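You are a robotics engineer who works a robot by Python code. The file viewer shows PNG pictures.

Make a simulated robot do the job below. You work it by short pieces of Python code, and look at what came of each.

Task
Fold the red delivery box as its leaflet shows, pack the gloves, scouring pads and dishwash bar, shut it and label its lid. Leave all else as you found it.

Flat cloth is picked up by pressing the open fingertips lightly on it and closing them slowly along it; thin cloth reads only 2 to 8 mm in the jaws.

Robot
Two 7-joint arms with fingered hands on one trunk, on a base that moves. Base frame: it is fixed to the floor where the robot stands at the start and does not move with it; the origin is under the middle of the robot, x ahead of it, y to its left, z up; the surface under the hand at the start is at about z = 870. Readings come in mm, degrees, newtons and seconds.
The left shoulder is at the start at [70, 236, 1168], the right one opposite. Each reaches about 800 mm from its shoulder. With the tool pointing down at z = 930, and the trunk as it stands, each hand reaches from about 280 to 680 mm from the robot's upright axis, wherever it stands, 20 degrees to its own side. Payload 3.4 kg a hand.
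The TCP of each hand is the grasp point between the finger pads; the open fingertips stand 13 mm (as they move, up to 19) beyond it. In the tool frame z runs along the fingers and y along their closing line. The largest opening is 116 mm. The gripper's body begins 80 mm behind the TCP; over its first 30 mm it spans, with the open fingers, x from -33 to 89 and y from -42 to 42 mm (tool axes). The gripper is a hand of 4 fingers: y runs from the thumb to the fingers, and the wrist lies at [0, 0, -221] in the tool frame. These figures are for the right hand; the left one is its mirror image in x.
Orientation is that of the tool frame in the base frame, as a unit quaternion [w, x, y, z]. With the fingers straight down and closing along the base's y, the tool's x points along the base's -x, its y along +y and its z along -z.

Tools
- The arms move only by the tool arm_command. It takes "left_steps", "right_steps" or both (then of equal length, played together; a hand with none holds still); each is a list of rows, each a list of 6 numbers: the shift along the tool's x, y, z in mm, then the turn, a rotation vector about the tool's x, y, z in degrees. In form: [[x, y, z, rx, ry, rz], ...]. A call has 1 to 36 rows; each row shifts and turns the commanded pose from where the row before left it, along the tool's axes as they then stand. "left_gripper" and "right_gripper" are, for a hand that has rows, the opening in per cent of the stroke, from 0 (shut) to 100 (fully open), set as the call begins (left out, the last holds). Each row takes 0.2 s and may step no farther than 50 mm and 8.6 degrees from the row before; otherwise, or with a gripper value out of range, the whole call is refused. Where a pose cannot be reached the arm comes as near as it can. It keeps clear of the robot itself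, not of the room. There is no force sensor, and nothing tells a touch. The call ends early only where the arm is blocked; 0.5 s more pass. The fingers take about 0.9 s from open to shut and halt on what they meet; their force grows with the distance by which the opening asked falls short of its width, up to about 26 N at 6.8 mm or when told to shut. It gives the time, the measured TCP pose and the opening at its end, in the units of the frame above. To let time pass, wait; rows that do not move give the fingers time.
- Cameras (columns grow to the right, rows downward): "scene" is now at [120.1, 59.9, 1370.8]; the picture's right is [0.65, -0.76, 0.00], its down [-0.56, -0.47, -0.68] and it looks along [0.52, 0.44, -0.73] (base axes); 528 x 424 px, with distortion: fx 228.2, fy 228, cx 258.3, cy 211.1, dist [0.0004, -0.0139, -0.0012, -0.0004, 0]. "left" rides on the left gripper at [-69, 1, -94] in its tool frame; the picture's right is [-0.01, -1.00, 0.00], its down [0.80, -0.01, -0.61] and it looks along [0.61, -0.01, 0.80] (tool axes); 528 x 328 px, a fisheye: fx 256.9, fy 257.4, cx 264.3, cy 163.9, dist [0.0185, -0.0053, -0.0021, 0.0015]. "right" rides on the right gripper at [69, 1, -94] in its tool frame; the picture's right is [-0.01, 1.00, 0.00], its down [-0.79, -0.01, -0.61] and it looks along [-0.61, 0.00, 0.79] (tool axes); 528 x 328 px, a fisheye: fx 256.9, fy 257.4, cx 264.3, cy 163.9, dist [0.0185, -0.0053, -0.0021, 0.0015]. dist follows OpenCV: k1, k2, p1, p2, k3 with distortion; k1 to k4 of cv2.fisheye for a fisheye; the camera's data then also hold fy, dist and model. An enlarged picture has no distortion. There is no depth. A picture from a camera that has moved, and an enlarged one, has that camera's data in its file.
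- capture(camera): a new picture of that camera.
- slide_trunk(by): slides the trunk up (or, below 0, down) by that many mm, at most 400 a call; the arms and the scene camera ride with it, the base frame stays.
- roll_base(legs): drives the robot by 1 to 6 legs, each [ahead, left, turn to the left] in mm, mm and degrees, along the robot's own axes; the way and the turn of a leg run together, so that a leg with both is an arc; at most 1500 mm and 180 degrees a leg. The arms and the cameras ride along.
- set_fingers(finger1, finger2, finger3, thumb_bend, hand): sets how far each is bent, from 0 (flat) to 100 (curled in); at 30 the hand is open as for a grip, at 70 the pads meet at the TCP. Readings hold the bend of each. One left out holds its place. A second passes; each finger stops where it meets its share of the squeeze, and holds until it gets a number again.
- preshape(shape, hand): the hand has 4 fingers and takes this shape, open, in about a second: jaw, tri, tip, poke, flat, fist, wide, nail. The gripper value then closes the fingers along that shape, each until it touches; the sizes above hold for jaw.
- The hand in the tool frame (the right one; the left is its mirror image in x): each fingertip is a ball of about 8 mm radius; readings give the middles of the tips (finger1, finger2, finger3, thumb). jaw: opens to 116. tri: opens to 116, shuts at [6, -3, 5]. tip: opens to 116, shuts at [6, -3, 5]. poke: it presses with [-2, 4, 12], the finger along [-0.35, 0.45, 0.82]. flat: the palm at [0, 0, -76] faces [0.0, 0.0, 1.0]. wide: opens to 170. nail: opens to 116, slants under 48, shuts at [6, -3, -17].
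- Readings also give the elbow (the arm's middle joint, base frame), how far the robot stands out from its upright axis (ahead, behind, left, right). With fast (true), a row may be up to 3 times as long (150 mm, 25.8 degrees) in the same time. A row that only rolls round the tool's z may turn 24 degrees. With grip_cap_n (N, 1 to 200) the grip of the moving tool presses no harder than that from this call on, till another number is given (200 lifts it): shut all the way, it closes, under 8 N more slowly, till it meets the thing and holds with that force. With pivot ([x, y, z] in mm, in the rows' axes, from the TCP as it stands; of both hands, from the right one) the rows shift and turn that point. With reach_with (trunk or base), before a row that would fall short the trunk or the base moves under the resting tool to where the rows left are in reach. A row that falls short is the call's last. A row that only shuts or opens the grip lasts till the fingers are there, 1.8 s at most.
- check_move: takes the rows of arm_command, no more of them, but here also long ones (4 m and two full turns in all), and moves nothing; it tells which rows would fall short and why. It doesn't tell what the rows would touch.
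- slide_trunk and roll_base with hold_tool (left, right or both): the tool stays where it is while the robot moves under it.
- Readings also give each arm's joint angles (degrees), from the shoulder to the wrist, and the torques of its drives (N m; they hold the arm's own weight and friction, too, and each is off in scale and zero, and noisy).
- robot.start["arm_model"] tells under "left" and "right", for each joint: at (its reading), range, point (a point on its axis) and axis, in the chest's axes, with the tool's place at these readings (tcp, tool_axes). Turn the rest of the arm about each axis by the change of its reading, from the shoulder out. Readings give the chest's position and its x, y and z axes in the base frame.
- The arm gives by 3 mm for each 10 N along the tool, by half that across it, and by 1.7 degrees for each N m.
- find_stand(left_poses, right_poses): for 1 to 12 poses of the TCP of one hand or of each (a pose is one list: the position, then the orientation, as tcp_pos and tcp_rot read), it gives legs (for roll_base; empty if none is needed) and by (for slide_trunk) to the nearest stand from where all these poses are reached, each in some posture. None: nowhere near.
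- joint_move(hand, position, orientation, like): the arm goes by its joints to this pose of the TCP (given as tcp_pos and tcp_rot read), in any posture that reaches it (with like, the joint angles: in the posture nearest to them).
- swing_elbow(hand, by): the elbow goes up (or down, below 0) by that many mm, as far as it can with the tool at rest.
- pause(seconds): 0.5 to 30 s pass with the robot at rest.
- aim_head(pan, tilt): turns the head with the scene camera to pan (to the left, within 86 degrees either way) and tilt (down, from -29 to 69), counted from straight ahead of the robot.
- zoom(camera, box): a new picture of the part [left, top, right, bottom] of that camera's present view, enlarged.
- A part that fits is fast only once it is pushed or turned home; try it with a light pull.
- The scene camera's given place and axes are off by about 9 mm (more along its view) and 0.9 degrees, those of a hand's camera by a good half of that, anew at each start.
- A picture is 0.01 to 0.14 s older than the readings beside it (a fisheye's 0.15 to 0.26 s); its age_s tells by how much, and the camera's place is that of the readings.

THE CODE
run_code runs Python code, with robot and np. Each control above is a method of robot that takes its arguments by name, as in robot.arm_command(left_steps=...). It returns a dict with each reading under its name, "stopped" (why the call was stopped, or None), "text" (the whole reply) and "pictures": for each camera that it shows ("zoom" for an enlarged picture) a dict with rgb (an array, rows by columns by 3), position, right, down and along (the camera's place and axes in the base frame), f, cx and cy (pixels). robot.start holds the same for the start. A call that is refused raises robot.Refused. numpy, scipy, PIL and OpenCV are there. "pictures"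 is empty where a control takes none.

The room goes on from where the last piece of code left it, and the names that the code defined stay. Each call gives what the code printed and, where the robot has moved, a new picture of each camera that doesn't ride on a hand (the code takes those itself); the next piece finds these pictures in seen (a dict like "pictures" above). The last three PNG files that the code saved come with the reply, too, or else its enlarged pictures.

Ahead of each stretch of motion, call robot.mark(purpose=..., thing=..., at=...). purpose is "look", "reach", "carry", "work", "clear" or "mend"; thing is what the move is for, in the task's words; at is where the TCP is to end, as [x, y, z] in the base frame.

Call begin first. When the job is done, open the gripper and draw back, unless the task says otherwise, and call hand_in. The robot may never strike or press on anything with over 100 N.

Request:
begin()

```text
The code runs in /workdir/runs/start0.
clock: 0.0
left_tcp_pos: [370.2, 455.2, 1082.8]
left_tcp_rot: [0.0, 0.0, 1.0, 0.0]
left_width: 115.8
left_shape: jaw
left_bend: [30.0, 30.0, 30.0, 30.0]
left_fingertips: [[-19.0, 65.3, 5.7], [18.5, 65.9, 5.0], [18.9, -66.0, 5.2], [-19.1, -66.2, 4.6]]
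left_joint angles: [17.5, 113.4, -8.6, 106.2, 114.2, -93.0, 101.6]
left_joint torques: [4.2, 12.27, 5.96, -2.22, 0.01, -0.01, 0.04]
left_elbow: [67.2, 489.7, 1277.1]
right_tcp_pos: [281.8, 40.7, 1013.7]
right_tcp_rot: [-0.001, 0.0, 1.0, -0.001]
right_width: 116.2
right_shape: jaw
right_bend: [30.0, 30.0, 30.0, 30.0]
right_fingertips: [[18.5, 65.3, 5.2], [-19.1, 66.2, 4.9], [-18.7, -65.6, 5.6], [18.4, -65.8, 5.2]]
right_joint angles: [90.9, 9.9, -78.2, 117.0, 96.2, -100.2, 17.8]
right_joint torques: [9.82, 1.13, 7.57, -0.76, -0.06, 0.08, 0.13]
right_elbow: [344.2, -256.6, 1179.8]
trunk travel left (down, up): [-675.0, 265.0]
robot x, y, heading: [2.2, -1.2, -0.1]
stands out: [465.0, 263.0, 558.0, 318.0]
chest position: [2.1, 3.2, 1167.9]
chest axes: [[1.0, 0.0, -0.002], [0.0, 1.0, -0.0017], [0.002, 0.0017, 1.0]]
head pan, tilt: [40.5, 46.7]
at 0 s; pictures: scene
```

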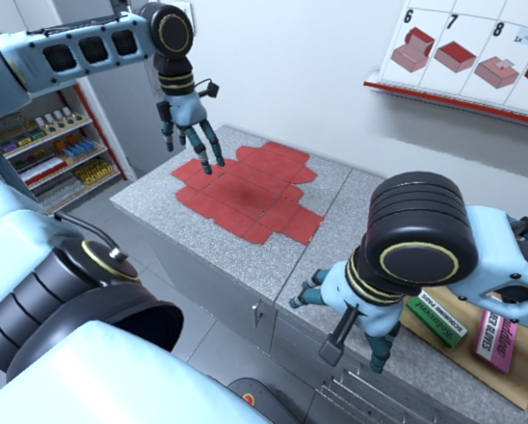

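```python
print(robot.start.keys())
print(robot.start['arm_model'])
from PIL import Image
def save(p,name,scale=1):
    im=Image.fromarray(p['rgb'].astype(np.uint8))
    if scale!=1: im=im.resize((int(im.width*scale),int(im.height*scale)),Image.LANCZOS)
    im.save(name)
p=robot.start['pictures']['scene']
print({k:v for k,v in p.items() if k!='rgb'})
z=robot.zoom(camera='scene',box=[150,120,350,280])
print(z['text'])
print({k:v for k,v in z['pictures']['zoom'].items() if k!='rgb'}, z['pictures']['zoom']['rgb'].shape)
Z0=z['pictures']['zoom']
save(Z0,'z0.png')
S0=p
```

```text
dict_keys(['stopped', 'text', 'clock', 'left_tcp_pos', 'left_tcp_rot', 'left_width', 'left_shape', 'left_bend', 'left_fingertips', 'left_joint angles', 'left_joint torques', 'left_elbow', 'right_tcp_pos', 'right_tcp_rot', 'right_width', 'right_shape', 'right_bend', 'right_fingertips', 'right_joint angles', 'right_joint torques', 'right_elbow', 'trunk travel left (down, up)', 'robot x, y, heading', 'stands out', 'chest position', 'chest axes', 'head pan, tilt', 'pictures', 'arm_model'])
{'left': {'at': [17.49, 113.4, -8.61, 106.16, 114.17, -92.98, 101.57], 'range': [[-66.0, 170.0], [-23.0, 147.0], [-147.0, 147.0], [2.0, 144.0], [-164.0, 164.0], [-115.0, 115.0], [-172.0, 172.0]], 'point': [[67.7, 167.2, 0.5], [67.7, 234.1, 0.6], [57.8, 309.4, 31.8], [63.0, 486.7, 109.4], [162.6, 493.1, 126.6], [364.6, 452.2, 138.1], [364.8, 452.3, 83.1]], 'axis': [[0.0, -1.0, -0.0017], [0.9532, -0.0005, 0.3024], [0.1201, -0.9171, -0.3802], [0.1317, 0.3943, -0.9095], [-0.9785, 0.1984, -0.0557], [-0.1985, -0.9801, -0.0035], [-0.0043, -0.0027, 1.0]], 'slides': [False, False, False, False, False, False, False], 'tcp': [365.5, 452.8, -83.3], 'tool_axes': [[-1.0, -0.002, -0.0043], [-0.0021, 1.0, 0.0027], [0.0043, 0.0027, -1.0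]]}, 'right': {'at': [90.91, 9.87, -78.23, 116.98, 96.23, -100.16, 17.75], 'range': [[-66.0, 170.0], [-23.0, 147.0], [-147.0, 147.0], [2.0, 144.0], [-164.0, 164.0], [-115.0, 115.0], [-172.0, 172.0]], 'point': [[67.7, -171.1, -0.1], [67.7, -238.0, -0.2], [148.5, -252.1, 1.3], [341.8, -257.3, 10.6], [339.9, -158.1, 31.0], [277.8, 35.2, 67.7], [278.0, 35.4, 12.7]], 'axis': [[0.0, -1.0, -0.0017], [0.0179, 0.0017, -0.9998], [0.985, -0.1715, 0.0174], [-0.0525, -0.2025, 0.9779], [-0.3007, 0.937, 0.1779], [0.9524, 0.305, 0.0033], [0.0027, 0.0024, -1.0]], 'slides': [False, False, False, False, False, False, False], 'tcp': [278.4, 35.8, -153.7], 'tool_axes': [[-1.0, 0.0, -0.0027], [-0.0001, 1.0, 0.0024], [0.0027, 0.0024, -1.0]]}}
{'position': array([ 120.1,   59.9, 1370.8]), 'right': array([ 0.649 , -0.7608,  0.    ]), 'down': array([-0.5552, -0.4736, -0.6837]), 'along': array([ 0.5202,  0.4438, -0.7297]), 'f': 228.2, 'cx': 258.3, 'cy': 211.1, 'fy': 228.0, 'dist': array([ 0.0004, -0.0139, -0.0012, -0.0004,  0.    ]), 'model': 'radial', 'age_s': 0.022}
2.63 times; it has an f, cx and cy of its own
{'position': array([ 120.1,   59.9, 1370.8]), 'right': array([ 0.649 , -0.7608,  0.    ]), 'down': array([-0.5552, -0.4736, -0.6837]), 'along': array([ 0.5202,  0.4438, -0.7297]), 'f': 601.3, 'cx': 285.7, 'cy': 241.4, 'age_s': 0.022} (425, 528, 3)
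at 0 s; pictures: z0.png
```

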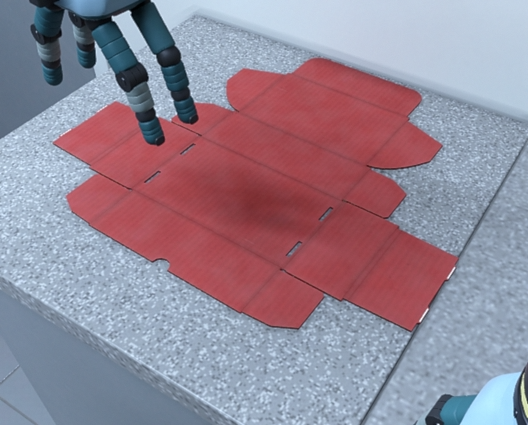

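```python
robot.mark(purpose='look',thing='leaflet',at=[281.8,40.7,1013.7])
r=robot.aim_head(pan=-8,tilt=8)
print(r['text'])
```

```text
clock: 1.6
left_tcp_pos: [370.1, 455.0, 1082.9]
left_tcp_rot: [0.0, 0.0, 1.0, -0.001]
left_width: 115.8
left_shape: jaw
left_bend: [30.0, 30.0, 30.0, 30.0]
left_fingertips: [[-19.0, 65.3, 5.7], [18.5, 65.9, 5.0], [18.9, -66.0, 5.2], [-19.1, -66.2, 4.6]]
left_joint angles: [17.5, 113.4, -8.6, 106.1, 114.2, -93.1, 101.6]
left_joint torques: [4.14, 12.09, 5.56, -1.97, -0.07, -0.05, -0.02]
left_elbow: [67.2, 489.7, 1277.1]
right_tcp_pos: [281.5, 41.0, 1013.9]
right_tcp_rot: [-0.001, 0.0, 1.0, -0.001]
right_width: 116.2
right_shape: jaw
right_bend: [30.0, 30.0, 30.0, 30.0]
right_fingertips: [[18.5, 65.3, 5.2], [-19.1, 66.2, 4.9], [-18.7, -65.6, 5.6], [18.4, -65.8, 5.2]]
right_joint angles: [90.9, 9.7, -78.2, 116.9, 96.3, -100.2, 17.8]
right_joint torques: [9.8, 1.28, 7.57, -0.67, -0.05, 0.06, 0.13]
right_elbow: [344.2, -256.6, 1179.8]
trunk travel left (down, up): [-675.0, 265.0]
robot x, y, heading: [2.2, -1.2, -0.1]
stands out: [465.0, 263.0, 558.0, 317.0]
chest position: [2.2, 3.1, 1167.9]
chest axes: [[1.0, 0.0, -0.002], [0.0, 1.0, -0.0017], [0.002, 0.0017, 1.0]]
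head pan, tilt: [-8.0, 8.1]
at 2 s; pictures: scene
```

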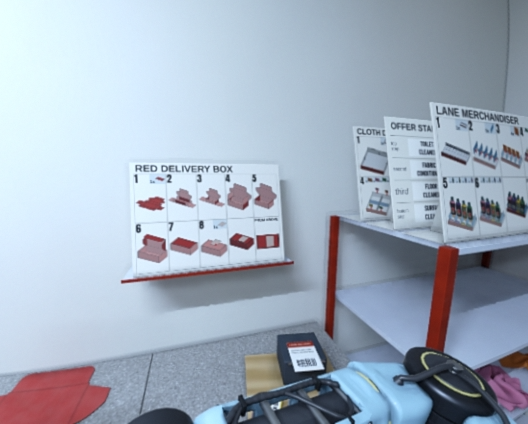

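```python
S1=seen['scene']
z=robot.zoom(camera='scene',box=[120,155,295,285]); save(z['pictures']['zoom'],'a.png',2)
z=robot.zoom(camera='scene',box=[128,160,216,226]); save(z['pictures']['zoom'],'b.png',2)
z=robot.zoom(camera='scene',box=[196,160,284,226]); save(z['pictures']['zoom'],'c.png',2)
```

```text
at 2 s; pictures: a.png, b.png, c.png
```

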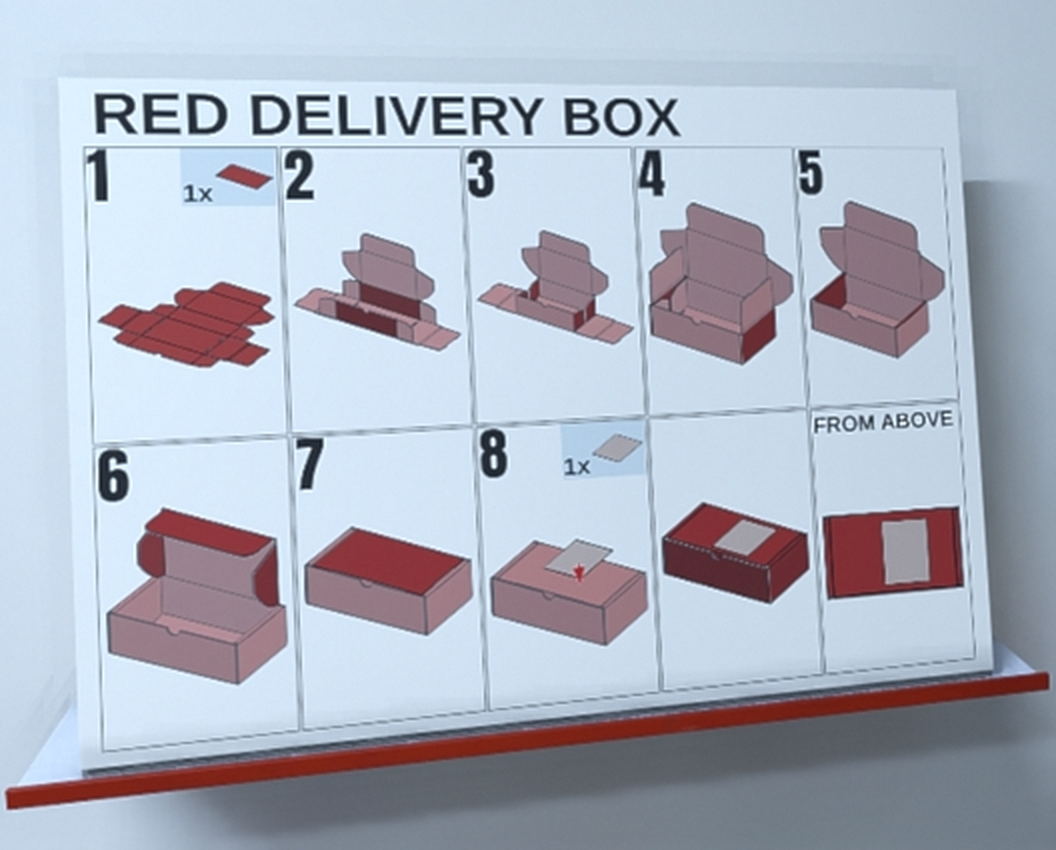

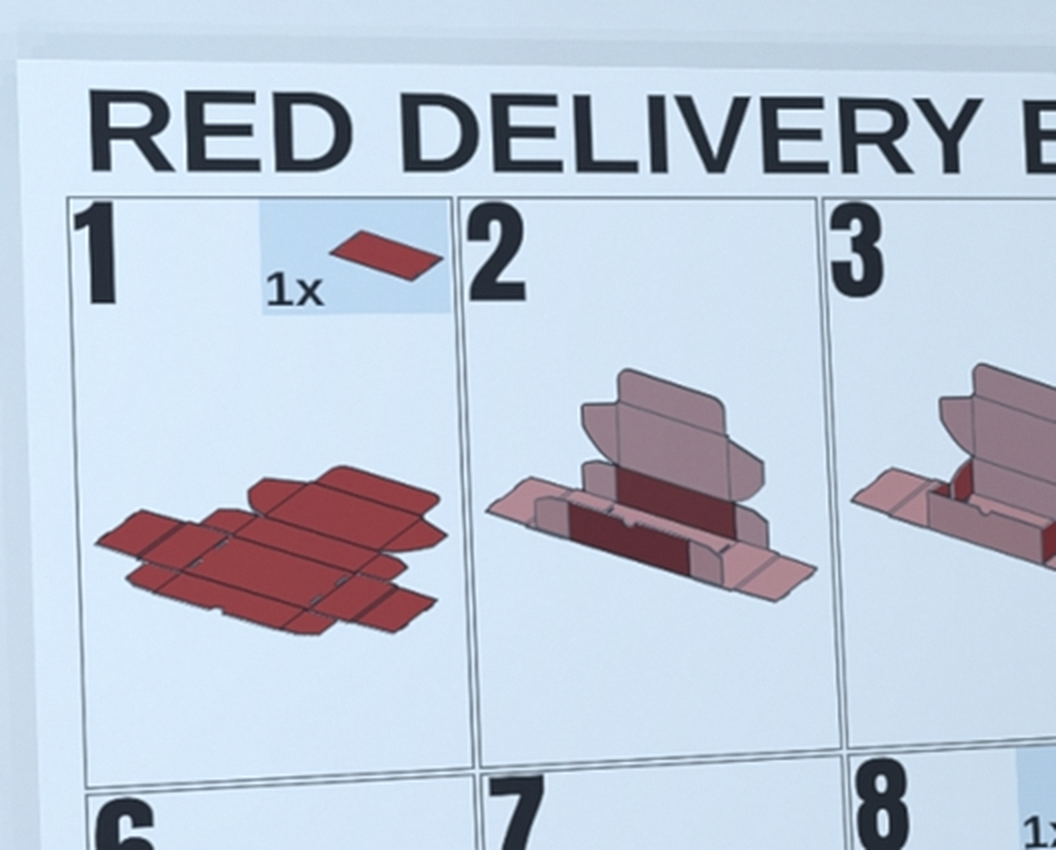

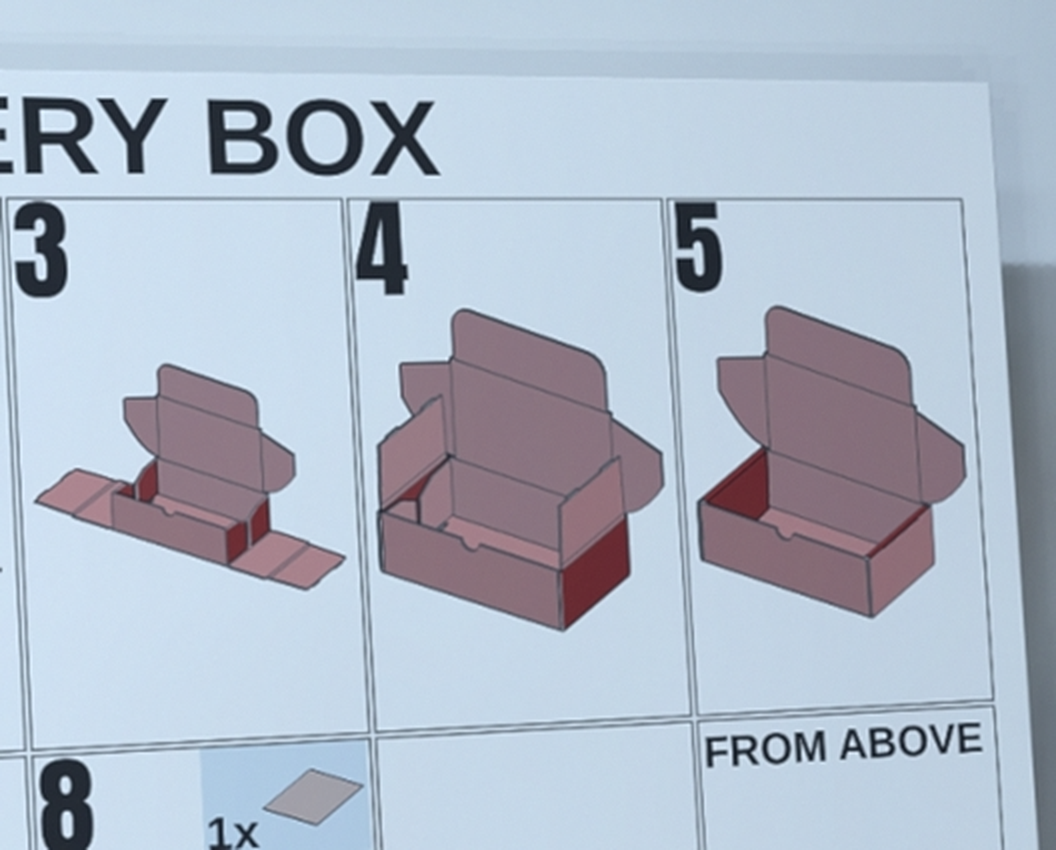

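```python
z=robot.zoom(camera='scene',box=[128,210,216,276]); save(z['pictures']['zoom'],'a.png',2)
z=robot.zoom(camera='scene',box=[198,205,286,271]); save(z['pictures']['zoom'],'b.png',2)
z=robot.zoom(camera='scene',box=[240,320,340,400]); save(z['pictures']['zoom'],'c.png',2)
```

```text
at 2 s; pictures: a.png, b.png, c.png
```

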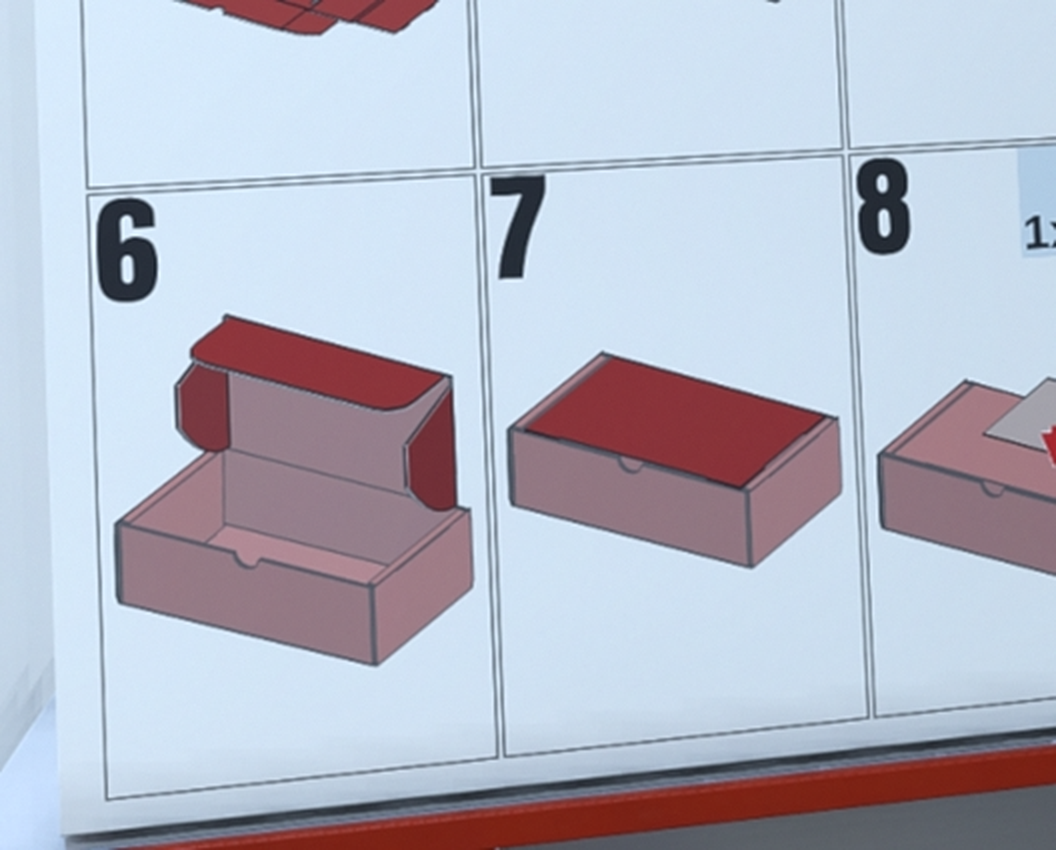

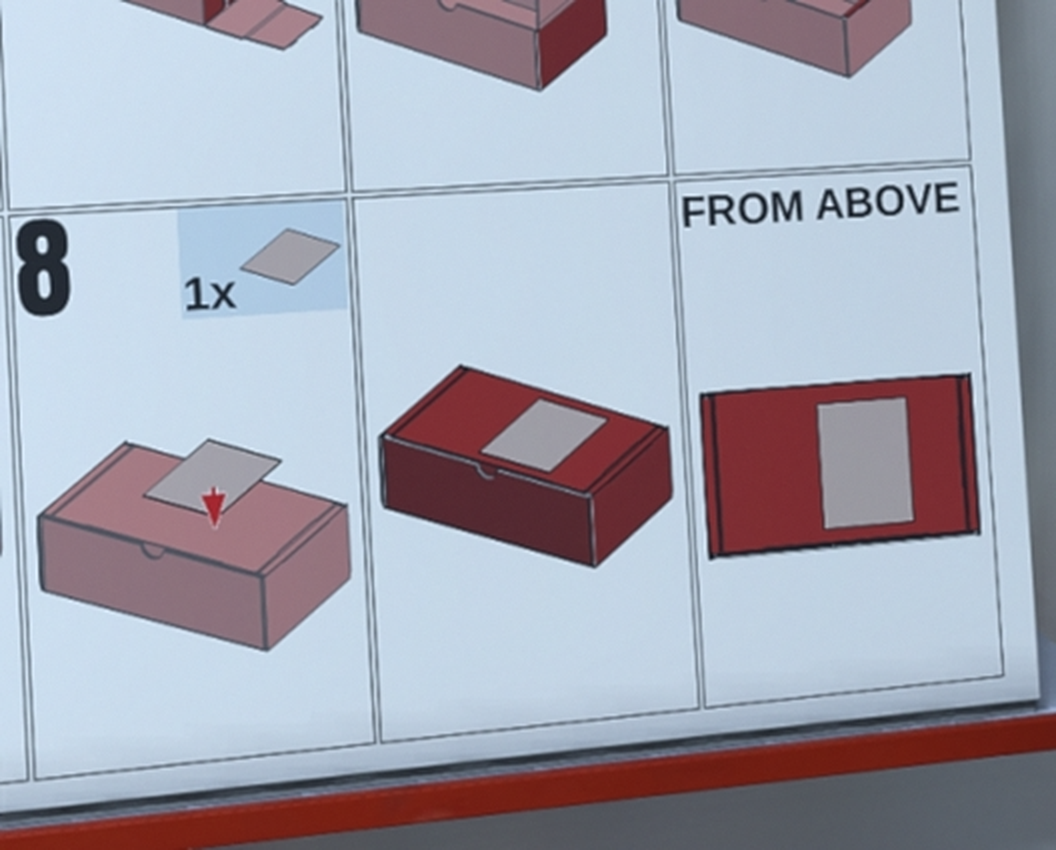

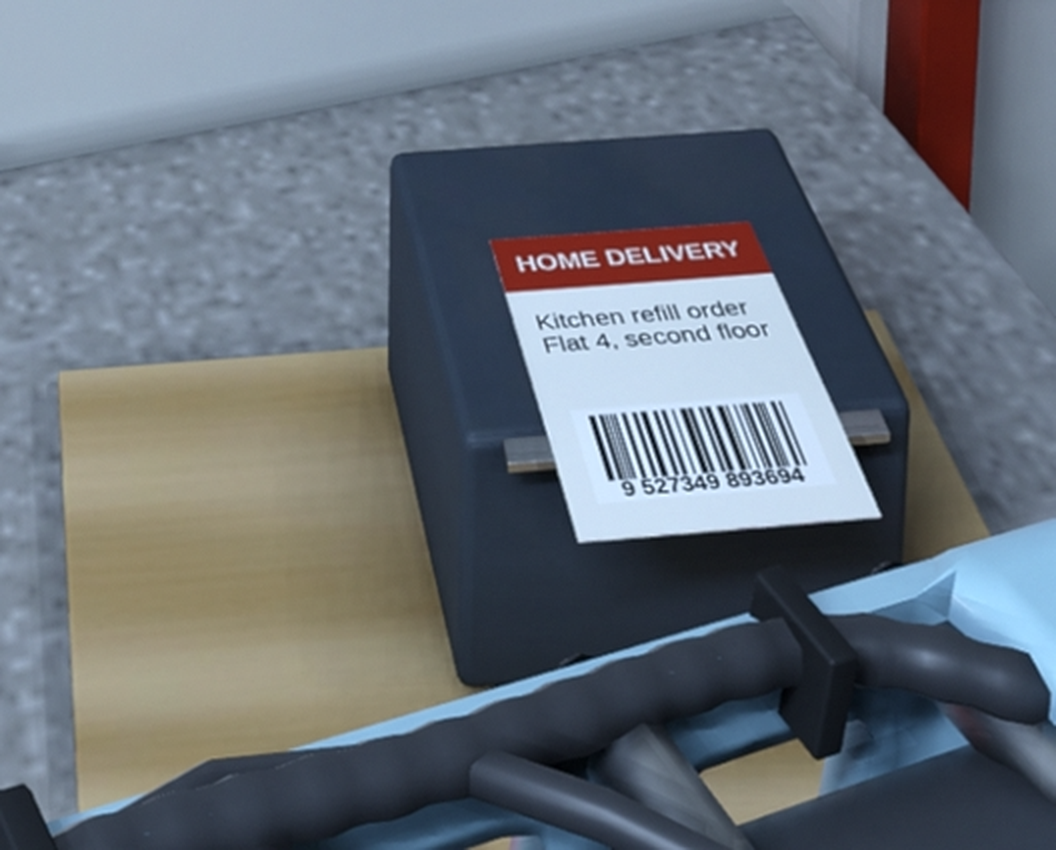

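```python
robot.mark(purpose='look',thing='gloves, scouring pads and dishwash bar',at=[281.8,40.7,1013.7])
r=robot.aim_head(pan=5,tilt=48)
```

```text
at 3 s; pictures: scene
```

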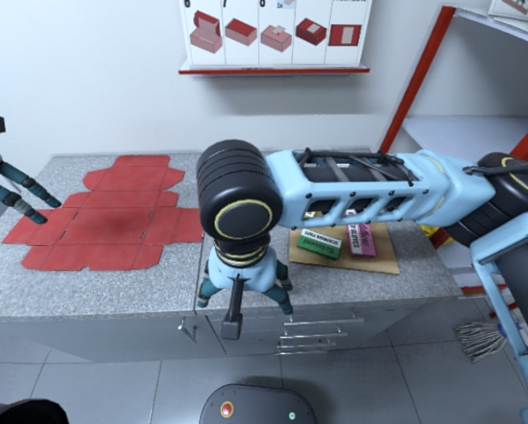

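```python
S2=seen['scene']
print({k:v for k,v in S2.items() if k!='rgb'})
z=robot.zoom(camera='scene',box=[0,130,220,290]); Z2=z['pictures']['zoom']; save(Z2,'a.png',2)
L0=robot.capture(camera='left')['pictures']['left']; save(L0,'b.png',2)
R0=robot.capture(camera='right')['pictures']['right']; save(R0,'c.png',2)
print({k:v for k,v in L0.items() if k!='rgb'})
print({k:v for k,v in R0.items() if k!='rgb'})
```

```text
{'position': array([ 139.8,   10. , 1369. ]), 'right': array([ 0.0878, -0.9961,  0.0015]), 'down': array([-0.7404, -0.0662, -0.6689]), 'along': array([ 0.6664,  0.0576, -0.7433]), 'f': 228.2, 'cx': 258.3, 'cy': 211.1, 'fy': 228.0, 'dist': array([ 0.0004, -0.0139, -0.0012, -0.0004,  0.    ]), 'model': 'radial', 'age_s': 0.027}
{'position': array([ 439.2,  457.5, 1175.6]), 'right': array([ 0.0098, -0.9999,  0.0027]), 'down': array([-0.7941, -0.0062,  0.6077]), 'along': array([-0.6077, -0.0081, -0.7941]), 'f': 256.9, 'cx': 264.3, 'cy': 163.9, 'fy': 257.4, 'dist': array([ 0.0185, -0.0053, -0.0021,  0.0015]), 'model': 'fisheye', 'age_s': 0.208}
{'position': array([ 213.6,   40.6, 1109.4]), 'right': array([ 0.0068,  1.    , -0.0025]), 'down': array([ 0.7969, -0.0039,  0.6041]), 'along': array([ 0.6041, -0.006 , -0.7969]), 'f': 256.9, 'cx': 264.3, 'cy': 163.9, 'fy': 257.4, 'dist': array([ 0.0185, -0.0053, -0.0021,  0.0015]), 'model': 'fisheye', 'age_s': 0.217}
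at 3 s; pictures: a.png, b.png, c.png
```

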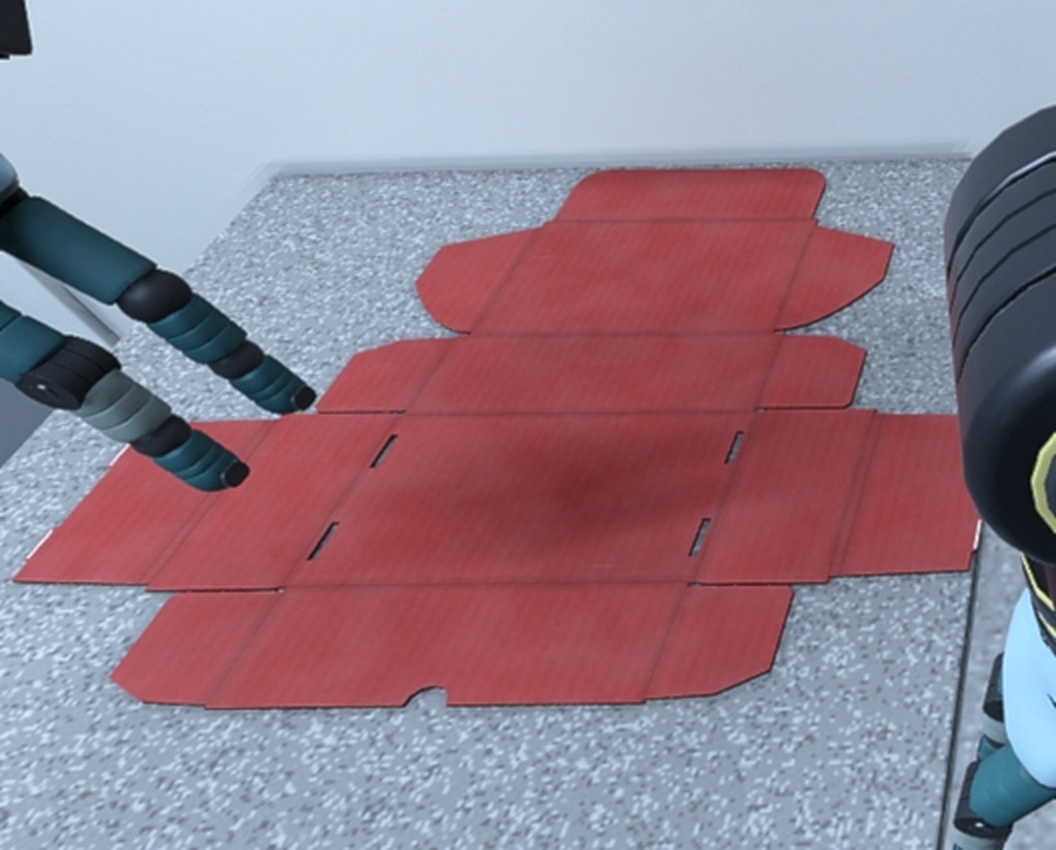

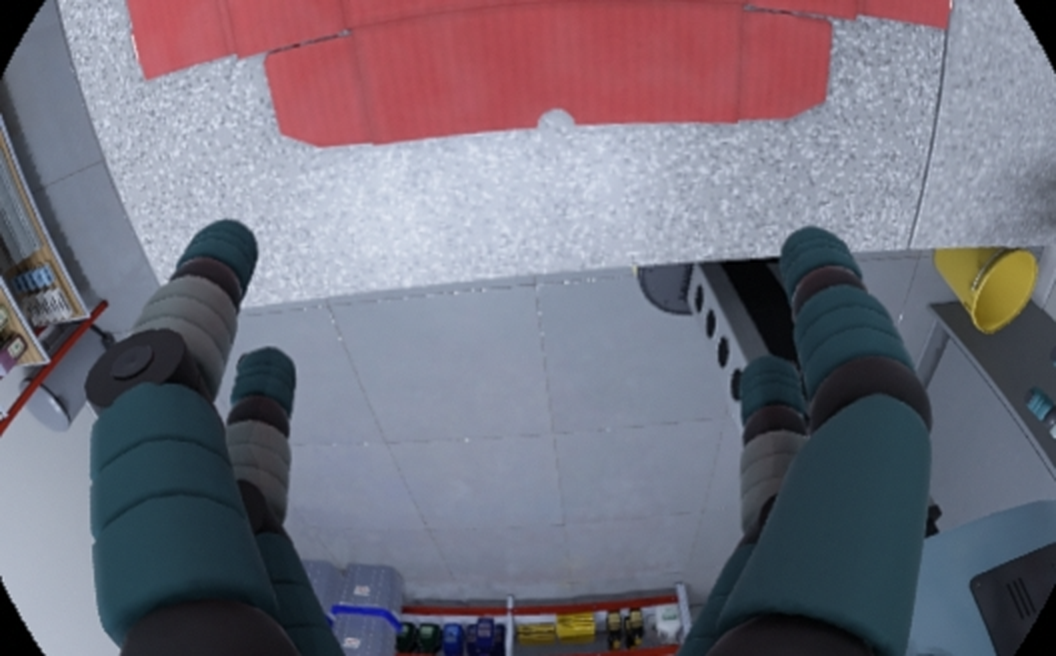

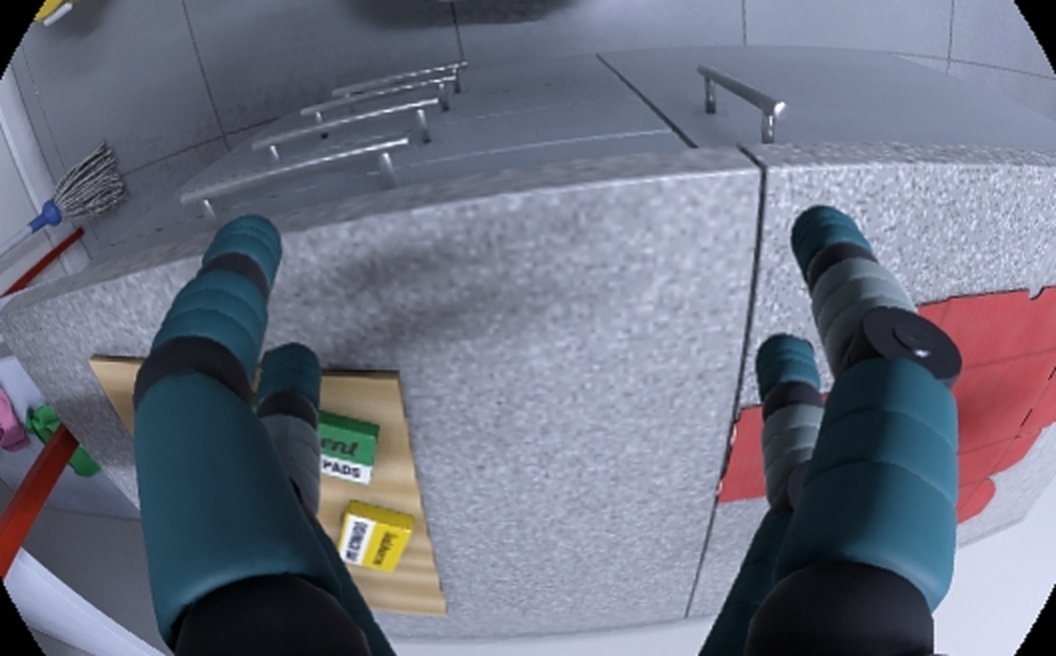

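```python
import cv2
from PIL import ImageDraw
def proj(p,X):
    X=np.asarray(X,float); d=X-p['position']
    x=d@p['right']; y=d@p['down']; z=d@p['along']
    m=p.get('model'); f=p['f']; fy=p.get('fy',f)
    if m=='fisheye':
        r=np.hypot(x,y); th=np.arctan2(r,z); k=p['dist']
        td=th*(1+k[0]*th**2+k[1]*th**4+k[2]*th**6+k[3]*th**8)
        s=td/np.maximum(r,1e-9); u=x*s; v=y*s
    else:
        zz=np.where(z>1e-3,z,1e-3)
        u=x/zz; v=y/zz
        if m=='radial':
            k1,k2,p1,p2,k3=p['dist']; r2=np.minimum(u*u+v*v,3)
            g=1+k1*r2+k2*r2**2+k3*r2**3
            u,v=u*g+2*p1*u*v+p2*(r2+2*u*u), v*g+p1*(r2+2*v*v)+2*p2*u*v
    return np.stack([f*u+p['cx'],fy*v+p['cy']],-1)
def ray(p,uv):
    f=p['f']; fy=p.get('fy',f); m=p.get('model')
    K=np.array([[f,0,p['cx']],[0,fy,p['cy']],[0,0,1.]])
    if m=='fisheye':
        u=(uv[0]-p['cx'])/f; v=(uv[1]-p['cy'])/fy; td=np.hypot(u,v); th=td; k=p['dist']
        for i in range(20): th=td/(1+k[0]*th**2+k[1]*th**4+k[2]*th**6+k[3]*th**8)
        c=np.array([u/max(td,1e-9)*np.sin(th),v/max(td,1e-9)*np.sin(th),np.cos(th)])
    elif m=='radial':
        q=cv2.undistortPoints(np.array([[uv]],float),K,np.array(p['dist']))[0,0]; c=np.array([q[0],q[1],1])
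    else: c=np.array([(uv[0]-p['cx'])/f,(uv[1]-p['cy'])/fy,1])
    d=c[0]*p['right']+c[1]*p['down']+c[2]*p['along']
    return d/np.linalg.norm(d)
def onz(p,uv,z=870):
    d=ray(p,uv); return p['position']+d*(z-p['position'][2])/d[2]
def tri(*obs):
    A=np.zeros((3,3)); b=np.zeros(3)
    for p,uv in obs:
        d=ray(p,uv); M=np.eye(3)-np.outer(d,d); A+=M; b+=M@p['position']
    X=np.linalg.solve(A,b)
    return X,[np.linalg.norm(np.cross(X-p['position'],ray(p,uv))) for p,uv in obs]
def ortho(p,name,x0,x1,y0,y1,z=872,s=1.5,grid=50):
    H=int((x1-x0)*s); W=int((y1-y0)*s)
    xs=x1-(np.arange(H)+.5)/s; ys=y1-(np.arange(W)+.5)/s
    X=np.stack(np.broadcast_arrays(xs[:,None],ys[None,:],np.array(float(z))),-1)
    uv=proj(p,X).astype(np.float32)
    im=cv2.remap(p['rgb'].astype(np.uint8),uv[...,0],uv[...,1],cv2.INTER_CUBIC)
    I=Image.fromarray(im); D=ImageDraw.Draw(I,'RGBA')
    if grid:
        for x in range(int(np.ceil(x0/grid))*grid,int(x1)+1,grid):
            D.line([0,(x1-x)*s,W,(x1-x)*s],fill=(255,255,0,70)); D.text((2,(x1-x)*s),str(x),fill=(255,255,0,255))
        for y in range(int(np.ceil(y0/grid))*grid,int(y1)+1,grid):
            D.line([(y1-y)*s,0,(y1-y)*s,H],fill=(255,255,0,70)); D.text(((y1-y)*s+2,2),str(y),fill=(255,255,0,255))
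    if name: I.save(name)
    return im
ortho(Z0,'a.png',220,920,100,800)
ortho(Z2,'b.png',220,920,100,800)
ortho(L0,'c.png',220,920,100,800)
```

```text
at 3 s; pictures: a.png, b.png, c.png
```

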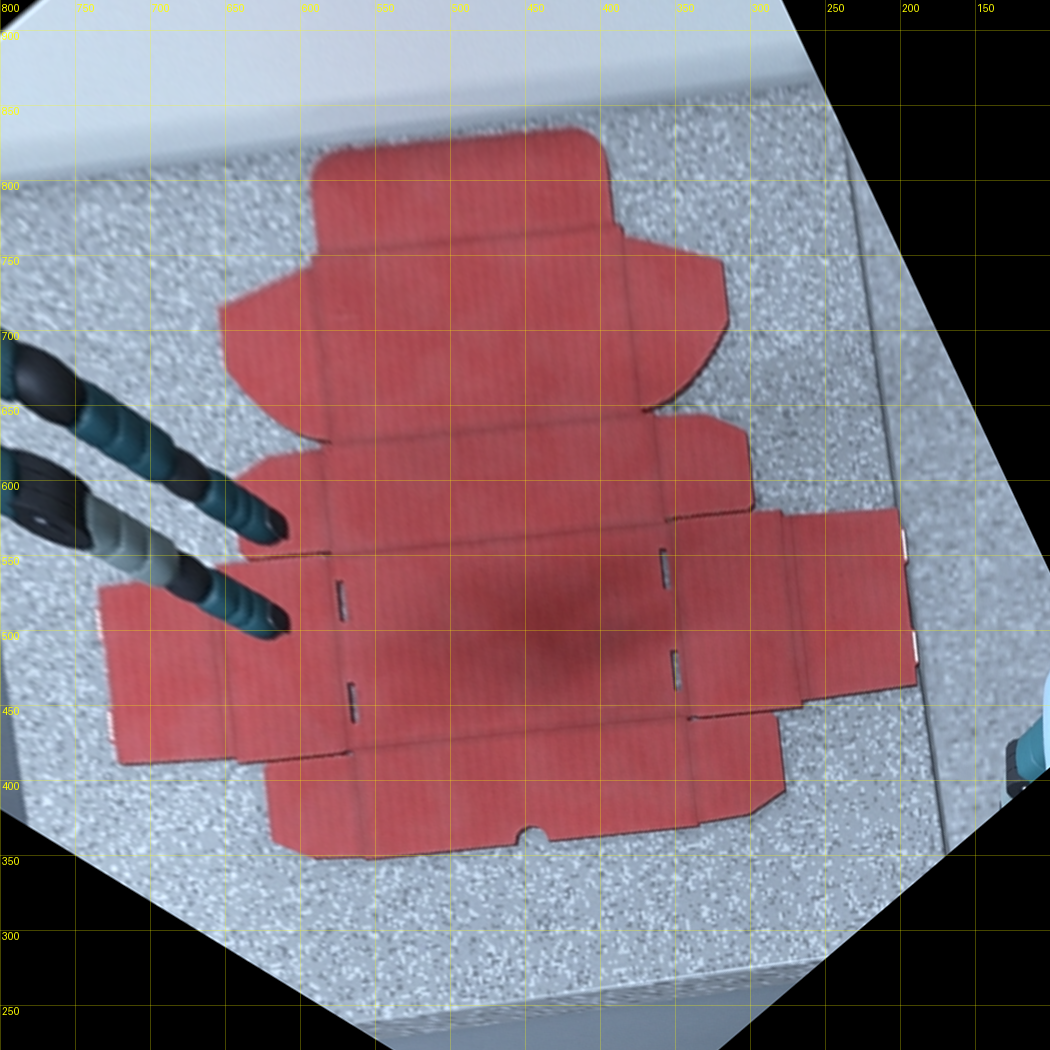

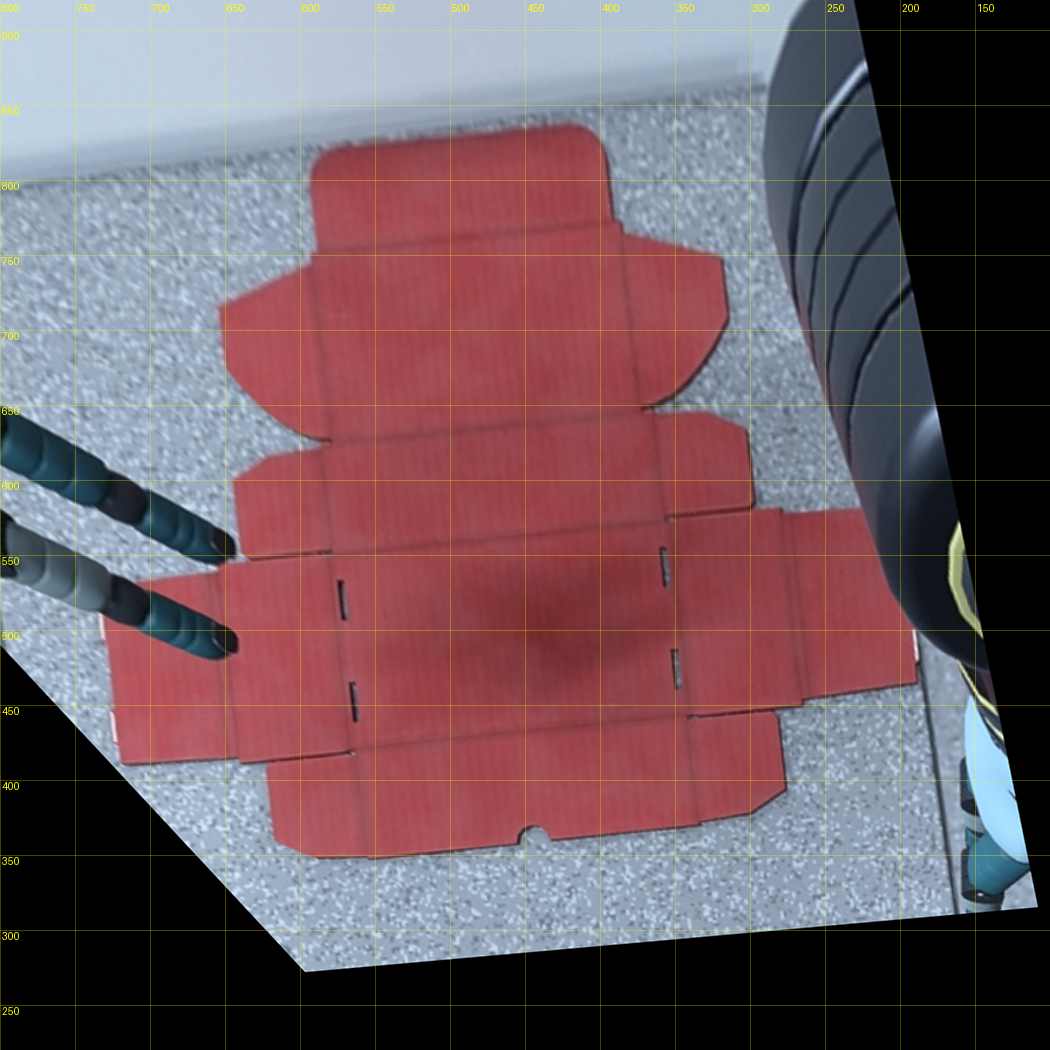

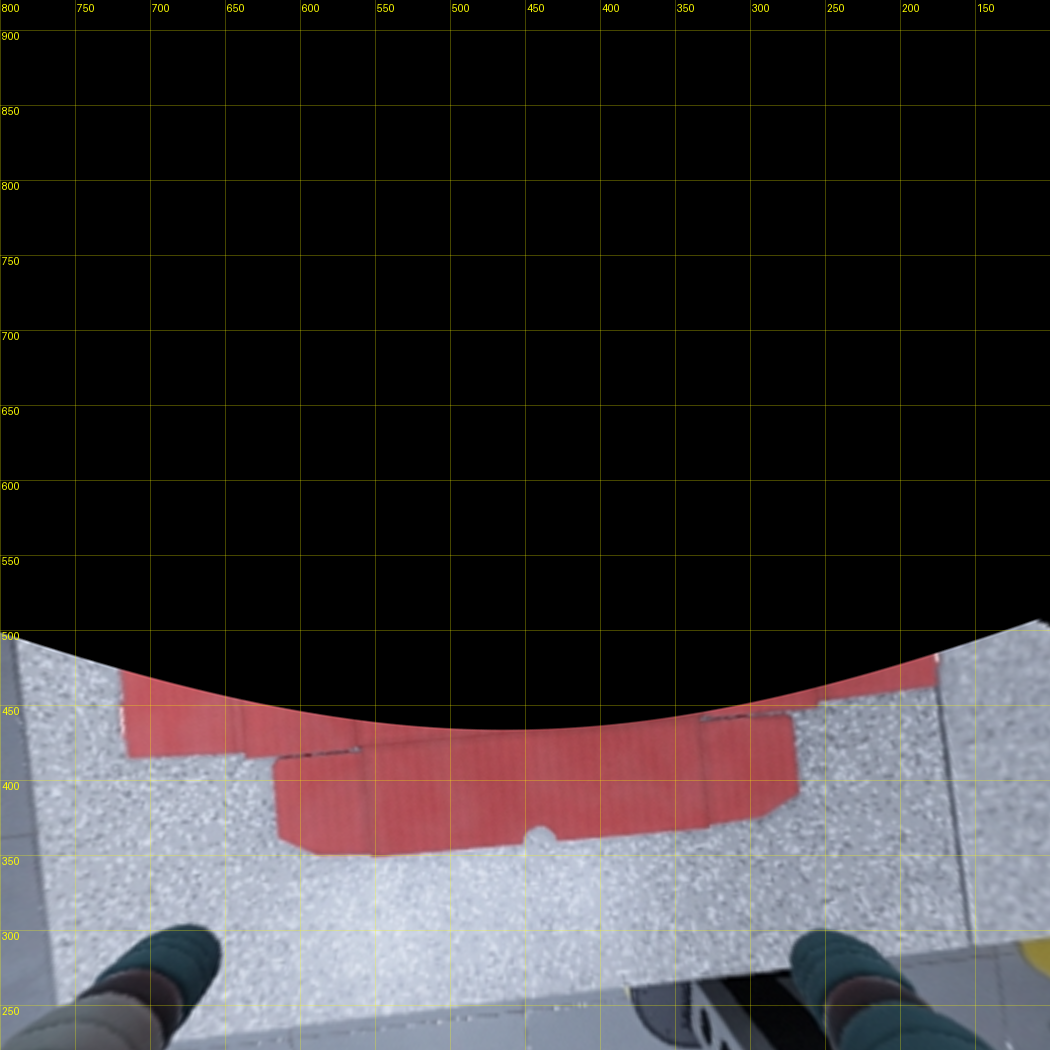

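```python
z=robot.zoom(camera='scene',box=[0,170,88,250]); save(z['pictures']['zoom'],'a.png',2)
z=robot.zoom(camera='scene',box=[115,205,203,280]); save(z['pictures']['zoom'],'b.png',2)
z=robot.zoom(camera='scene',box=[190,240,300,330]); save(z['pictures']['zoom'],'c.png',2)
```

```text
at 3 s; pictures: a.png, b.png, c.png
```

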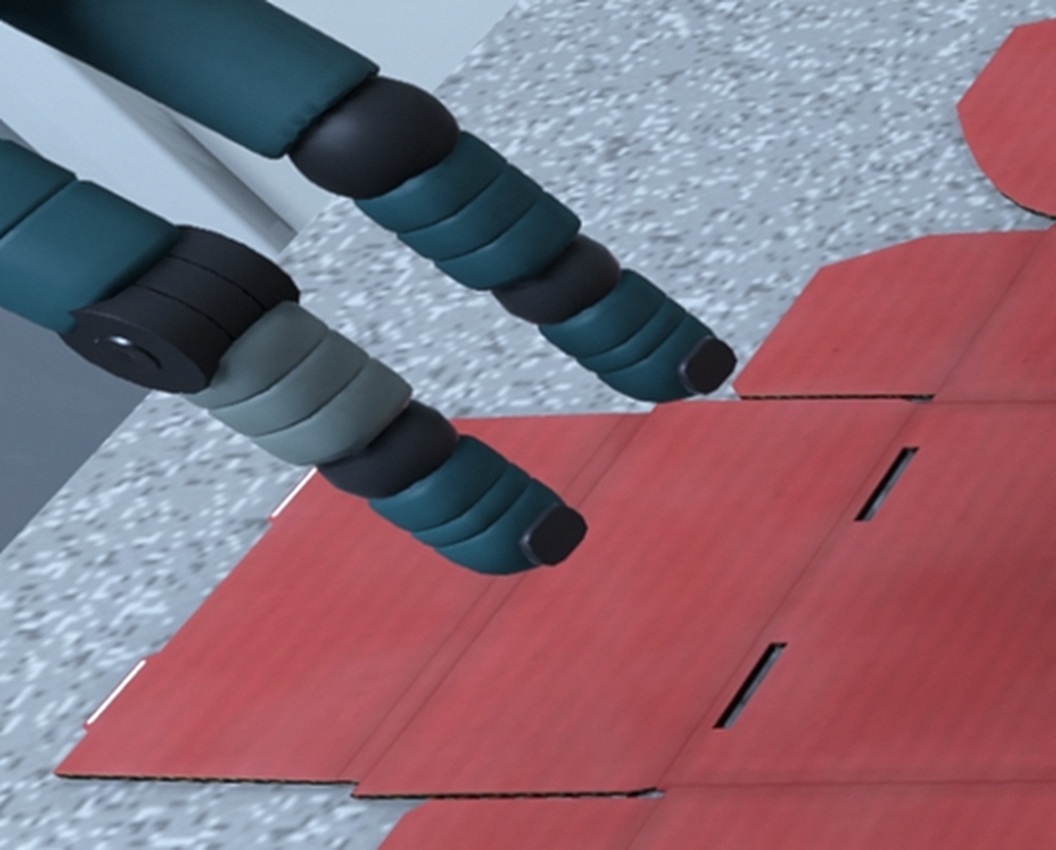

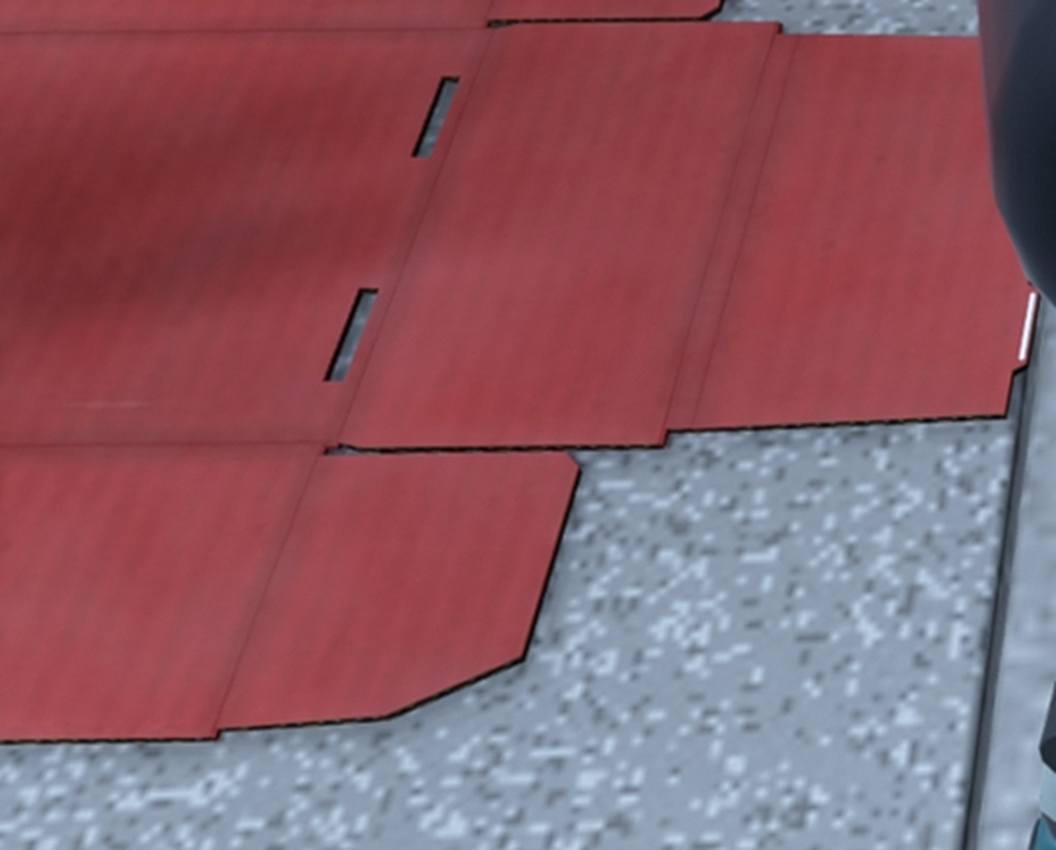

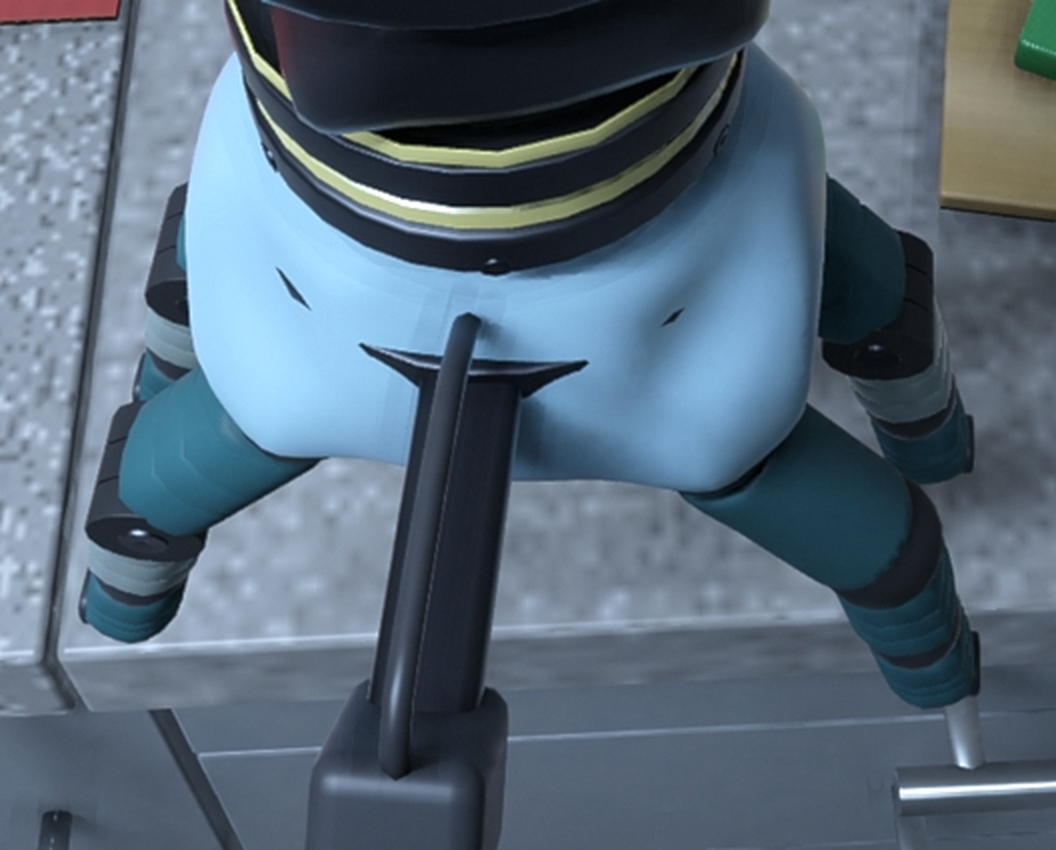

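```python
from scipy.spatial.transform import Rotation as Rot, Slerp
def q2R(q): return Rot.from_quat([q[1],q[2],q[3],q[0]]).as_matrix()
def R2q(R):
    q=Rot.from_matrix(R).as_quat(); return [q[3],q[0],q[1],q[2]]
def pose(r,h): return np.array(r[h+'_tcp_pos'],float), q2R(r[h+'_tcp_rot'])
def tips(r,h):
    p,R=pose(r,h); return p+np.array(r[h+'_fingertips'])@R.T
def circ(p,c,rad,n=40):
    d=c-p['position']; d/=np.linalg.norm(d); a=np.cross(d,[0.3,0.2,1]); a/=np.linalg.norm(a); b=np.cross(d,a)
    t=np.linspace(0,2*np.pi,n)[:,None]
    return proj(p,c+rad*(np.cos(t)*a+np.sin(t)*b))
def show(p,name,balls=(),lines=(),scale=2,crop=None):
    im=Image.fromarray(p['rgb'].astype(np.uint8)); im=im.resize((int(im.width*scale),int(im.height*scale)),Image.BICUBIC)
    D=ImageDraw.Draw(im)
    for c in balls:
        uv=(circ(p,np.array(c),8)+.5)*scale; D.line([tuple(x) for x in uv],fill=(255,255,0))
    for l in lines:
        l=np.array(l,float); l=np.concatenate([np.linspace(l[i],l[i+1],8) for i in range(len(l)-1)])
        uv=(proj(p,l)+.5)*scale; D.line([tuple(x) for x in uv],fill=(0,255,0))
    if crop: im=im.crop([int(c*scale) for c in crop])
    im.save(name)
z=robot.zoom(camera='scene',box=[0,170,88,250])['pictures']['zoom']
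show(z,'a.png',balls=tips(r,'left'),scale=4,crop=[200,120,440,320])
show(R0,'b.png',balls=tips(r,'right'),scale=2.5)
show(L0,'c.png',balls=tips(r,'left'),scale=2.5)
for uv in [(130,360),(250,358),(258,385)]: print(onz(S2,uv,0),onz(S2,uv,100),onz(S2,uv,250))
```

```text
[287.76430162 678.1932506    0.        ] [276.95609843 629.38439373 100.        ] [260.74379365 556.17110842 250.        ]
[353.90619398  69.29709509   0.        ] [338.26658887  64.96567835 100.        ] [314.8071812   58.46855325 250.        ]
[245.846339    18.50848054   0.        ] [238.10007611  17.88696991 100.        ] [226.48068177  16.95470396 250.        ]
at 3 s; pictures: a.png, b.png, c.png
```

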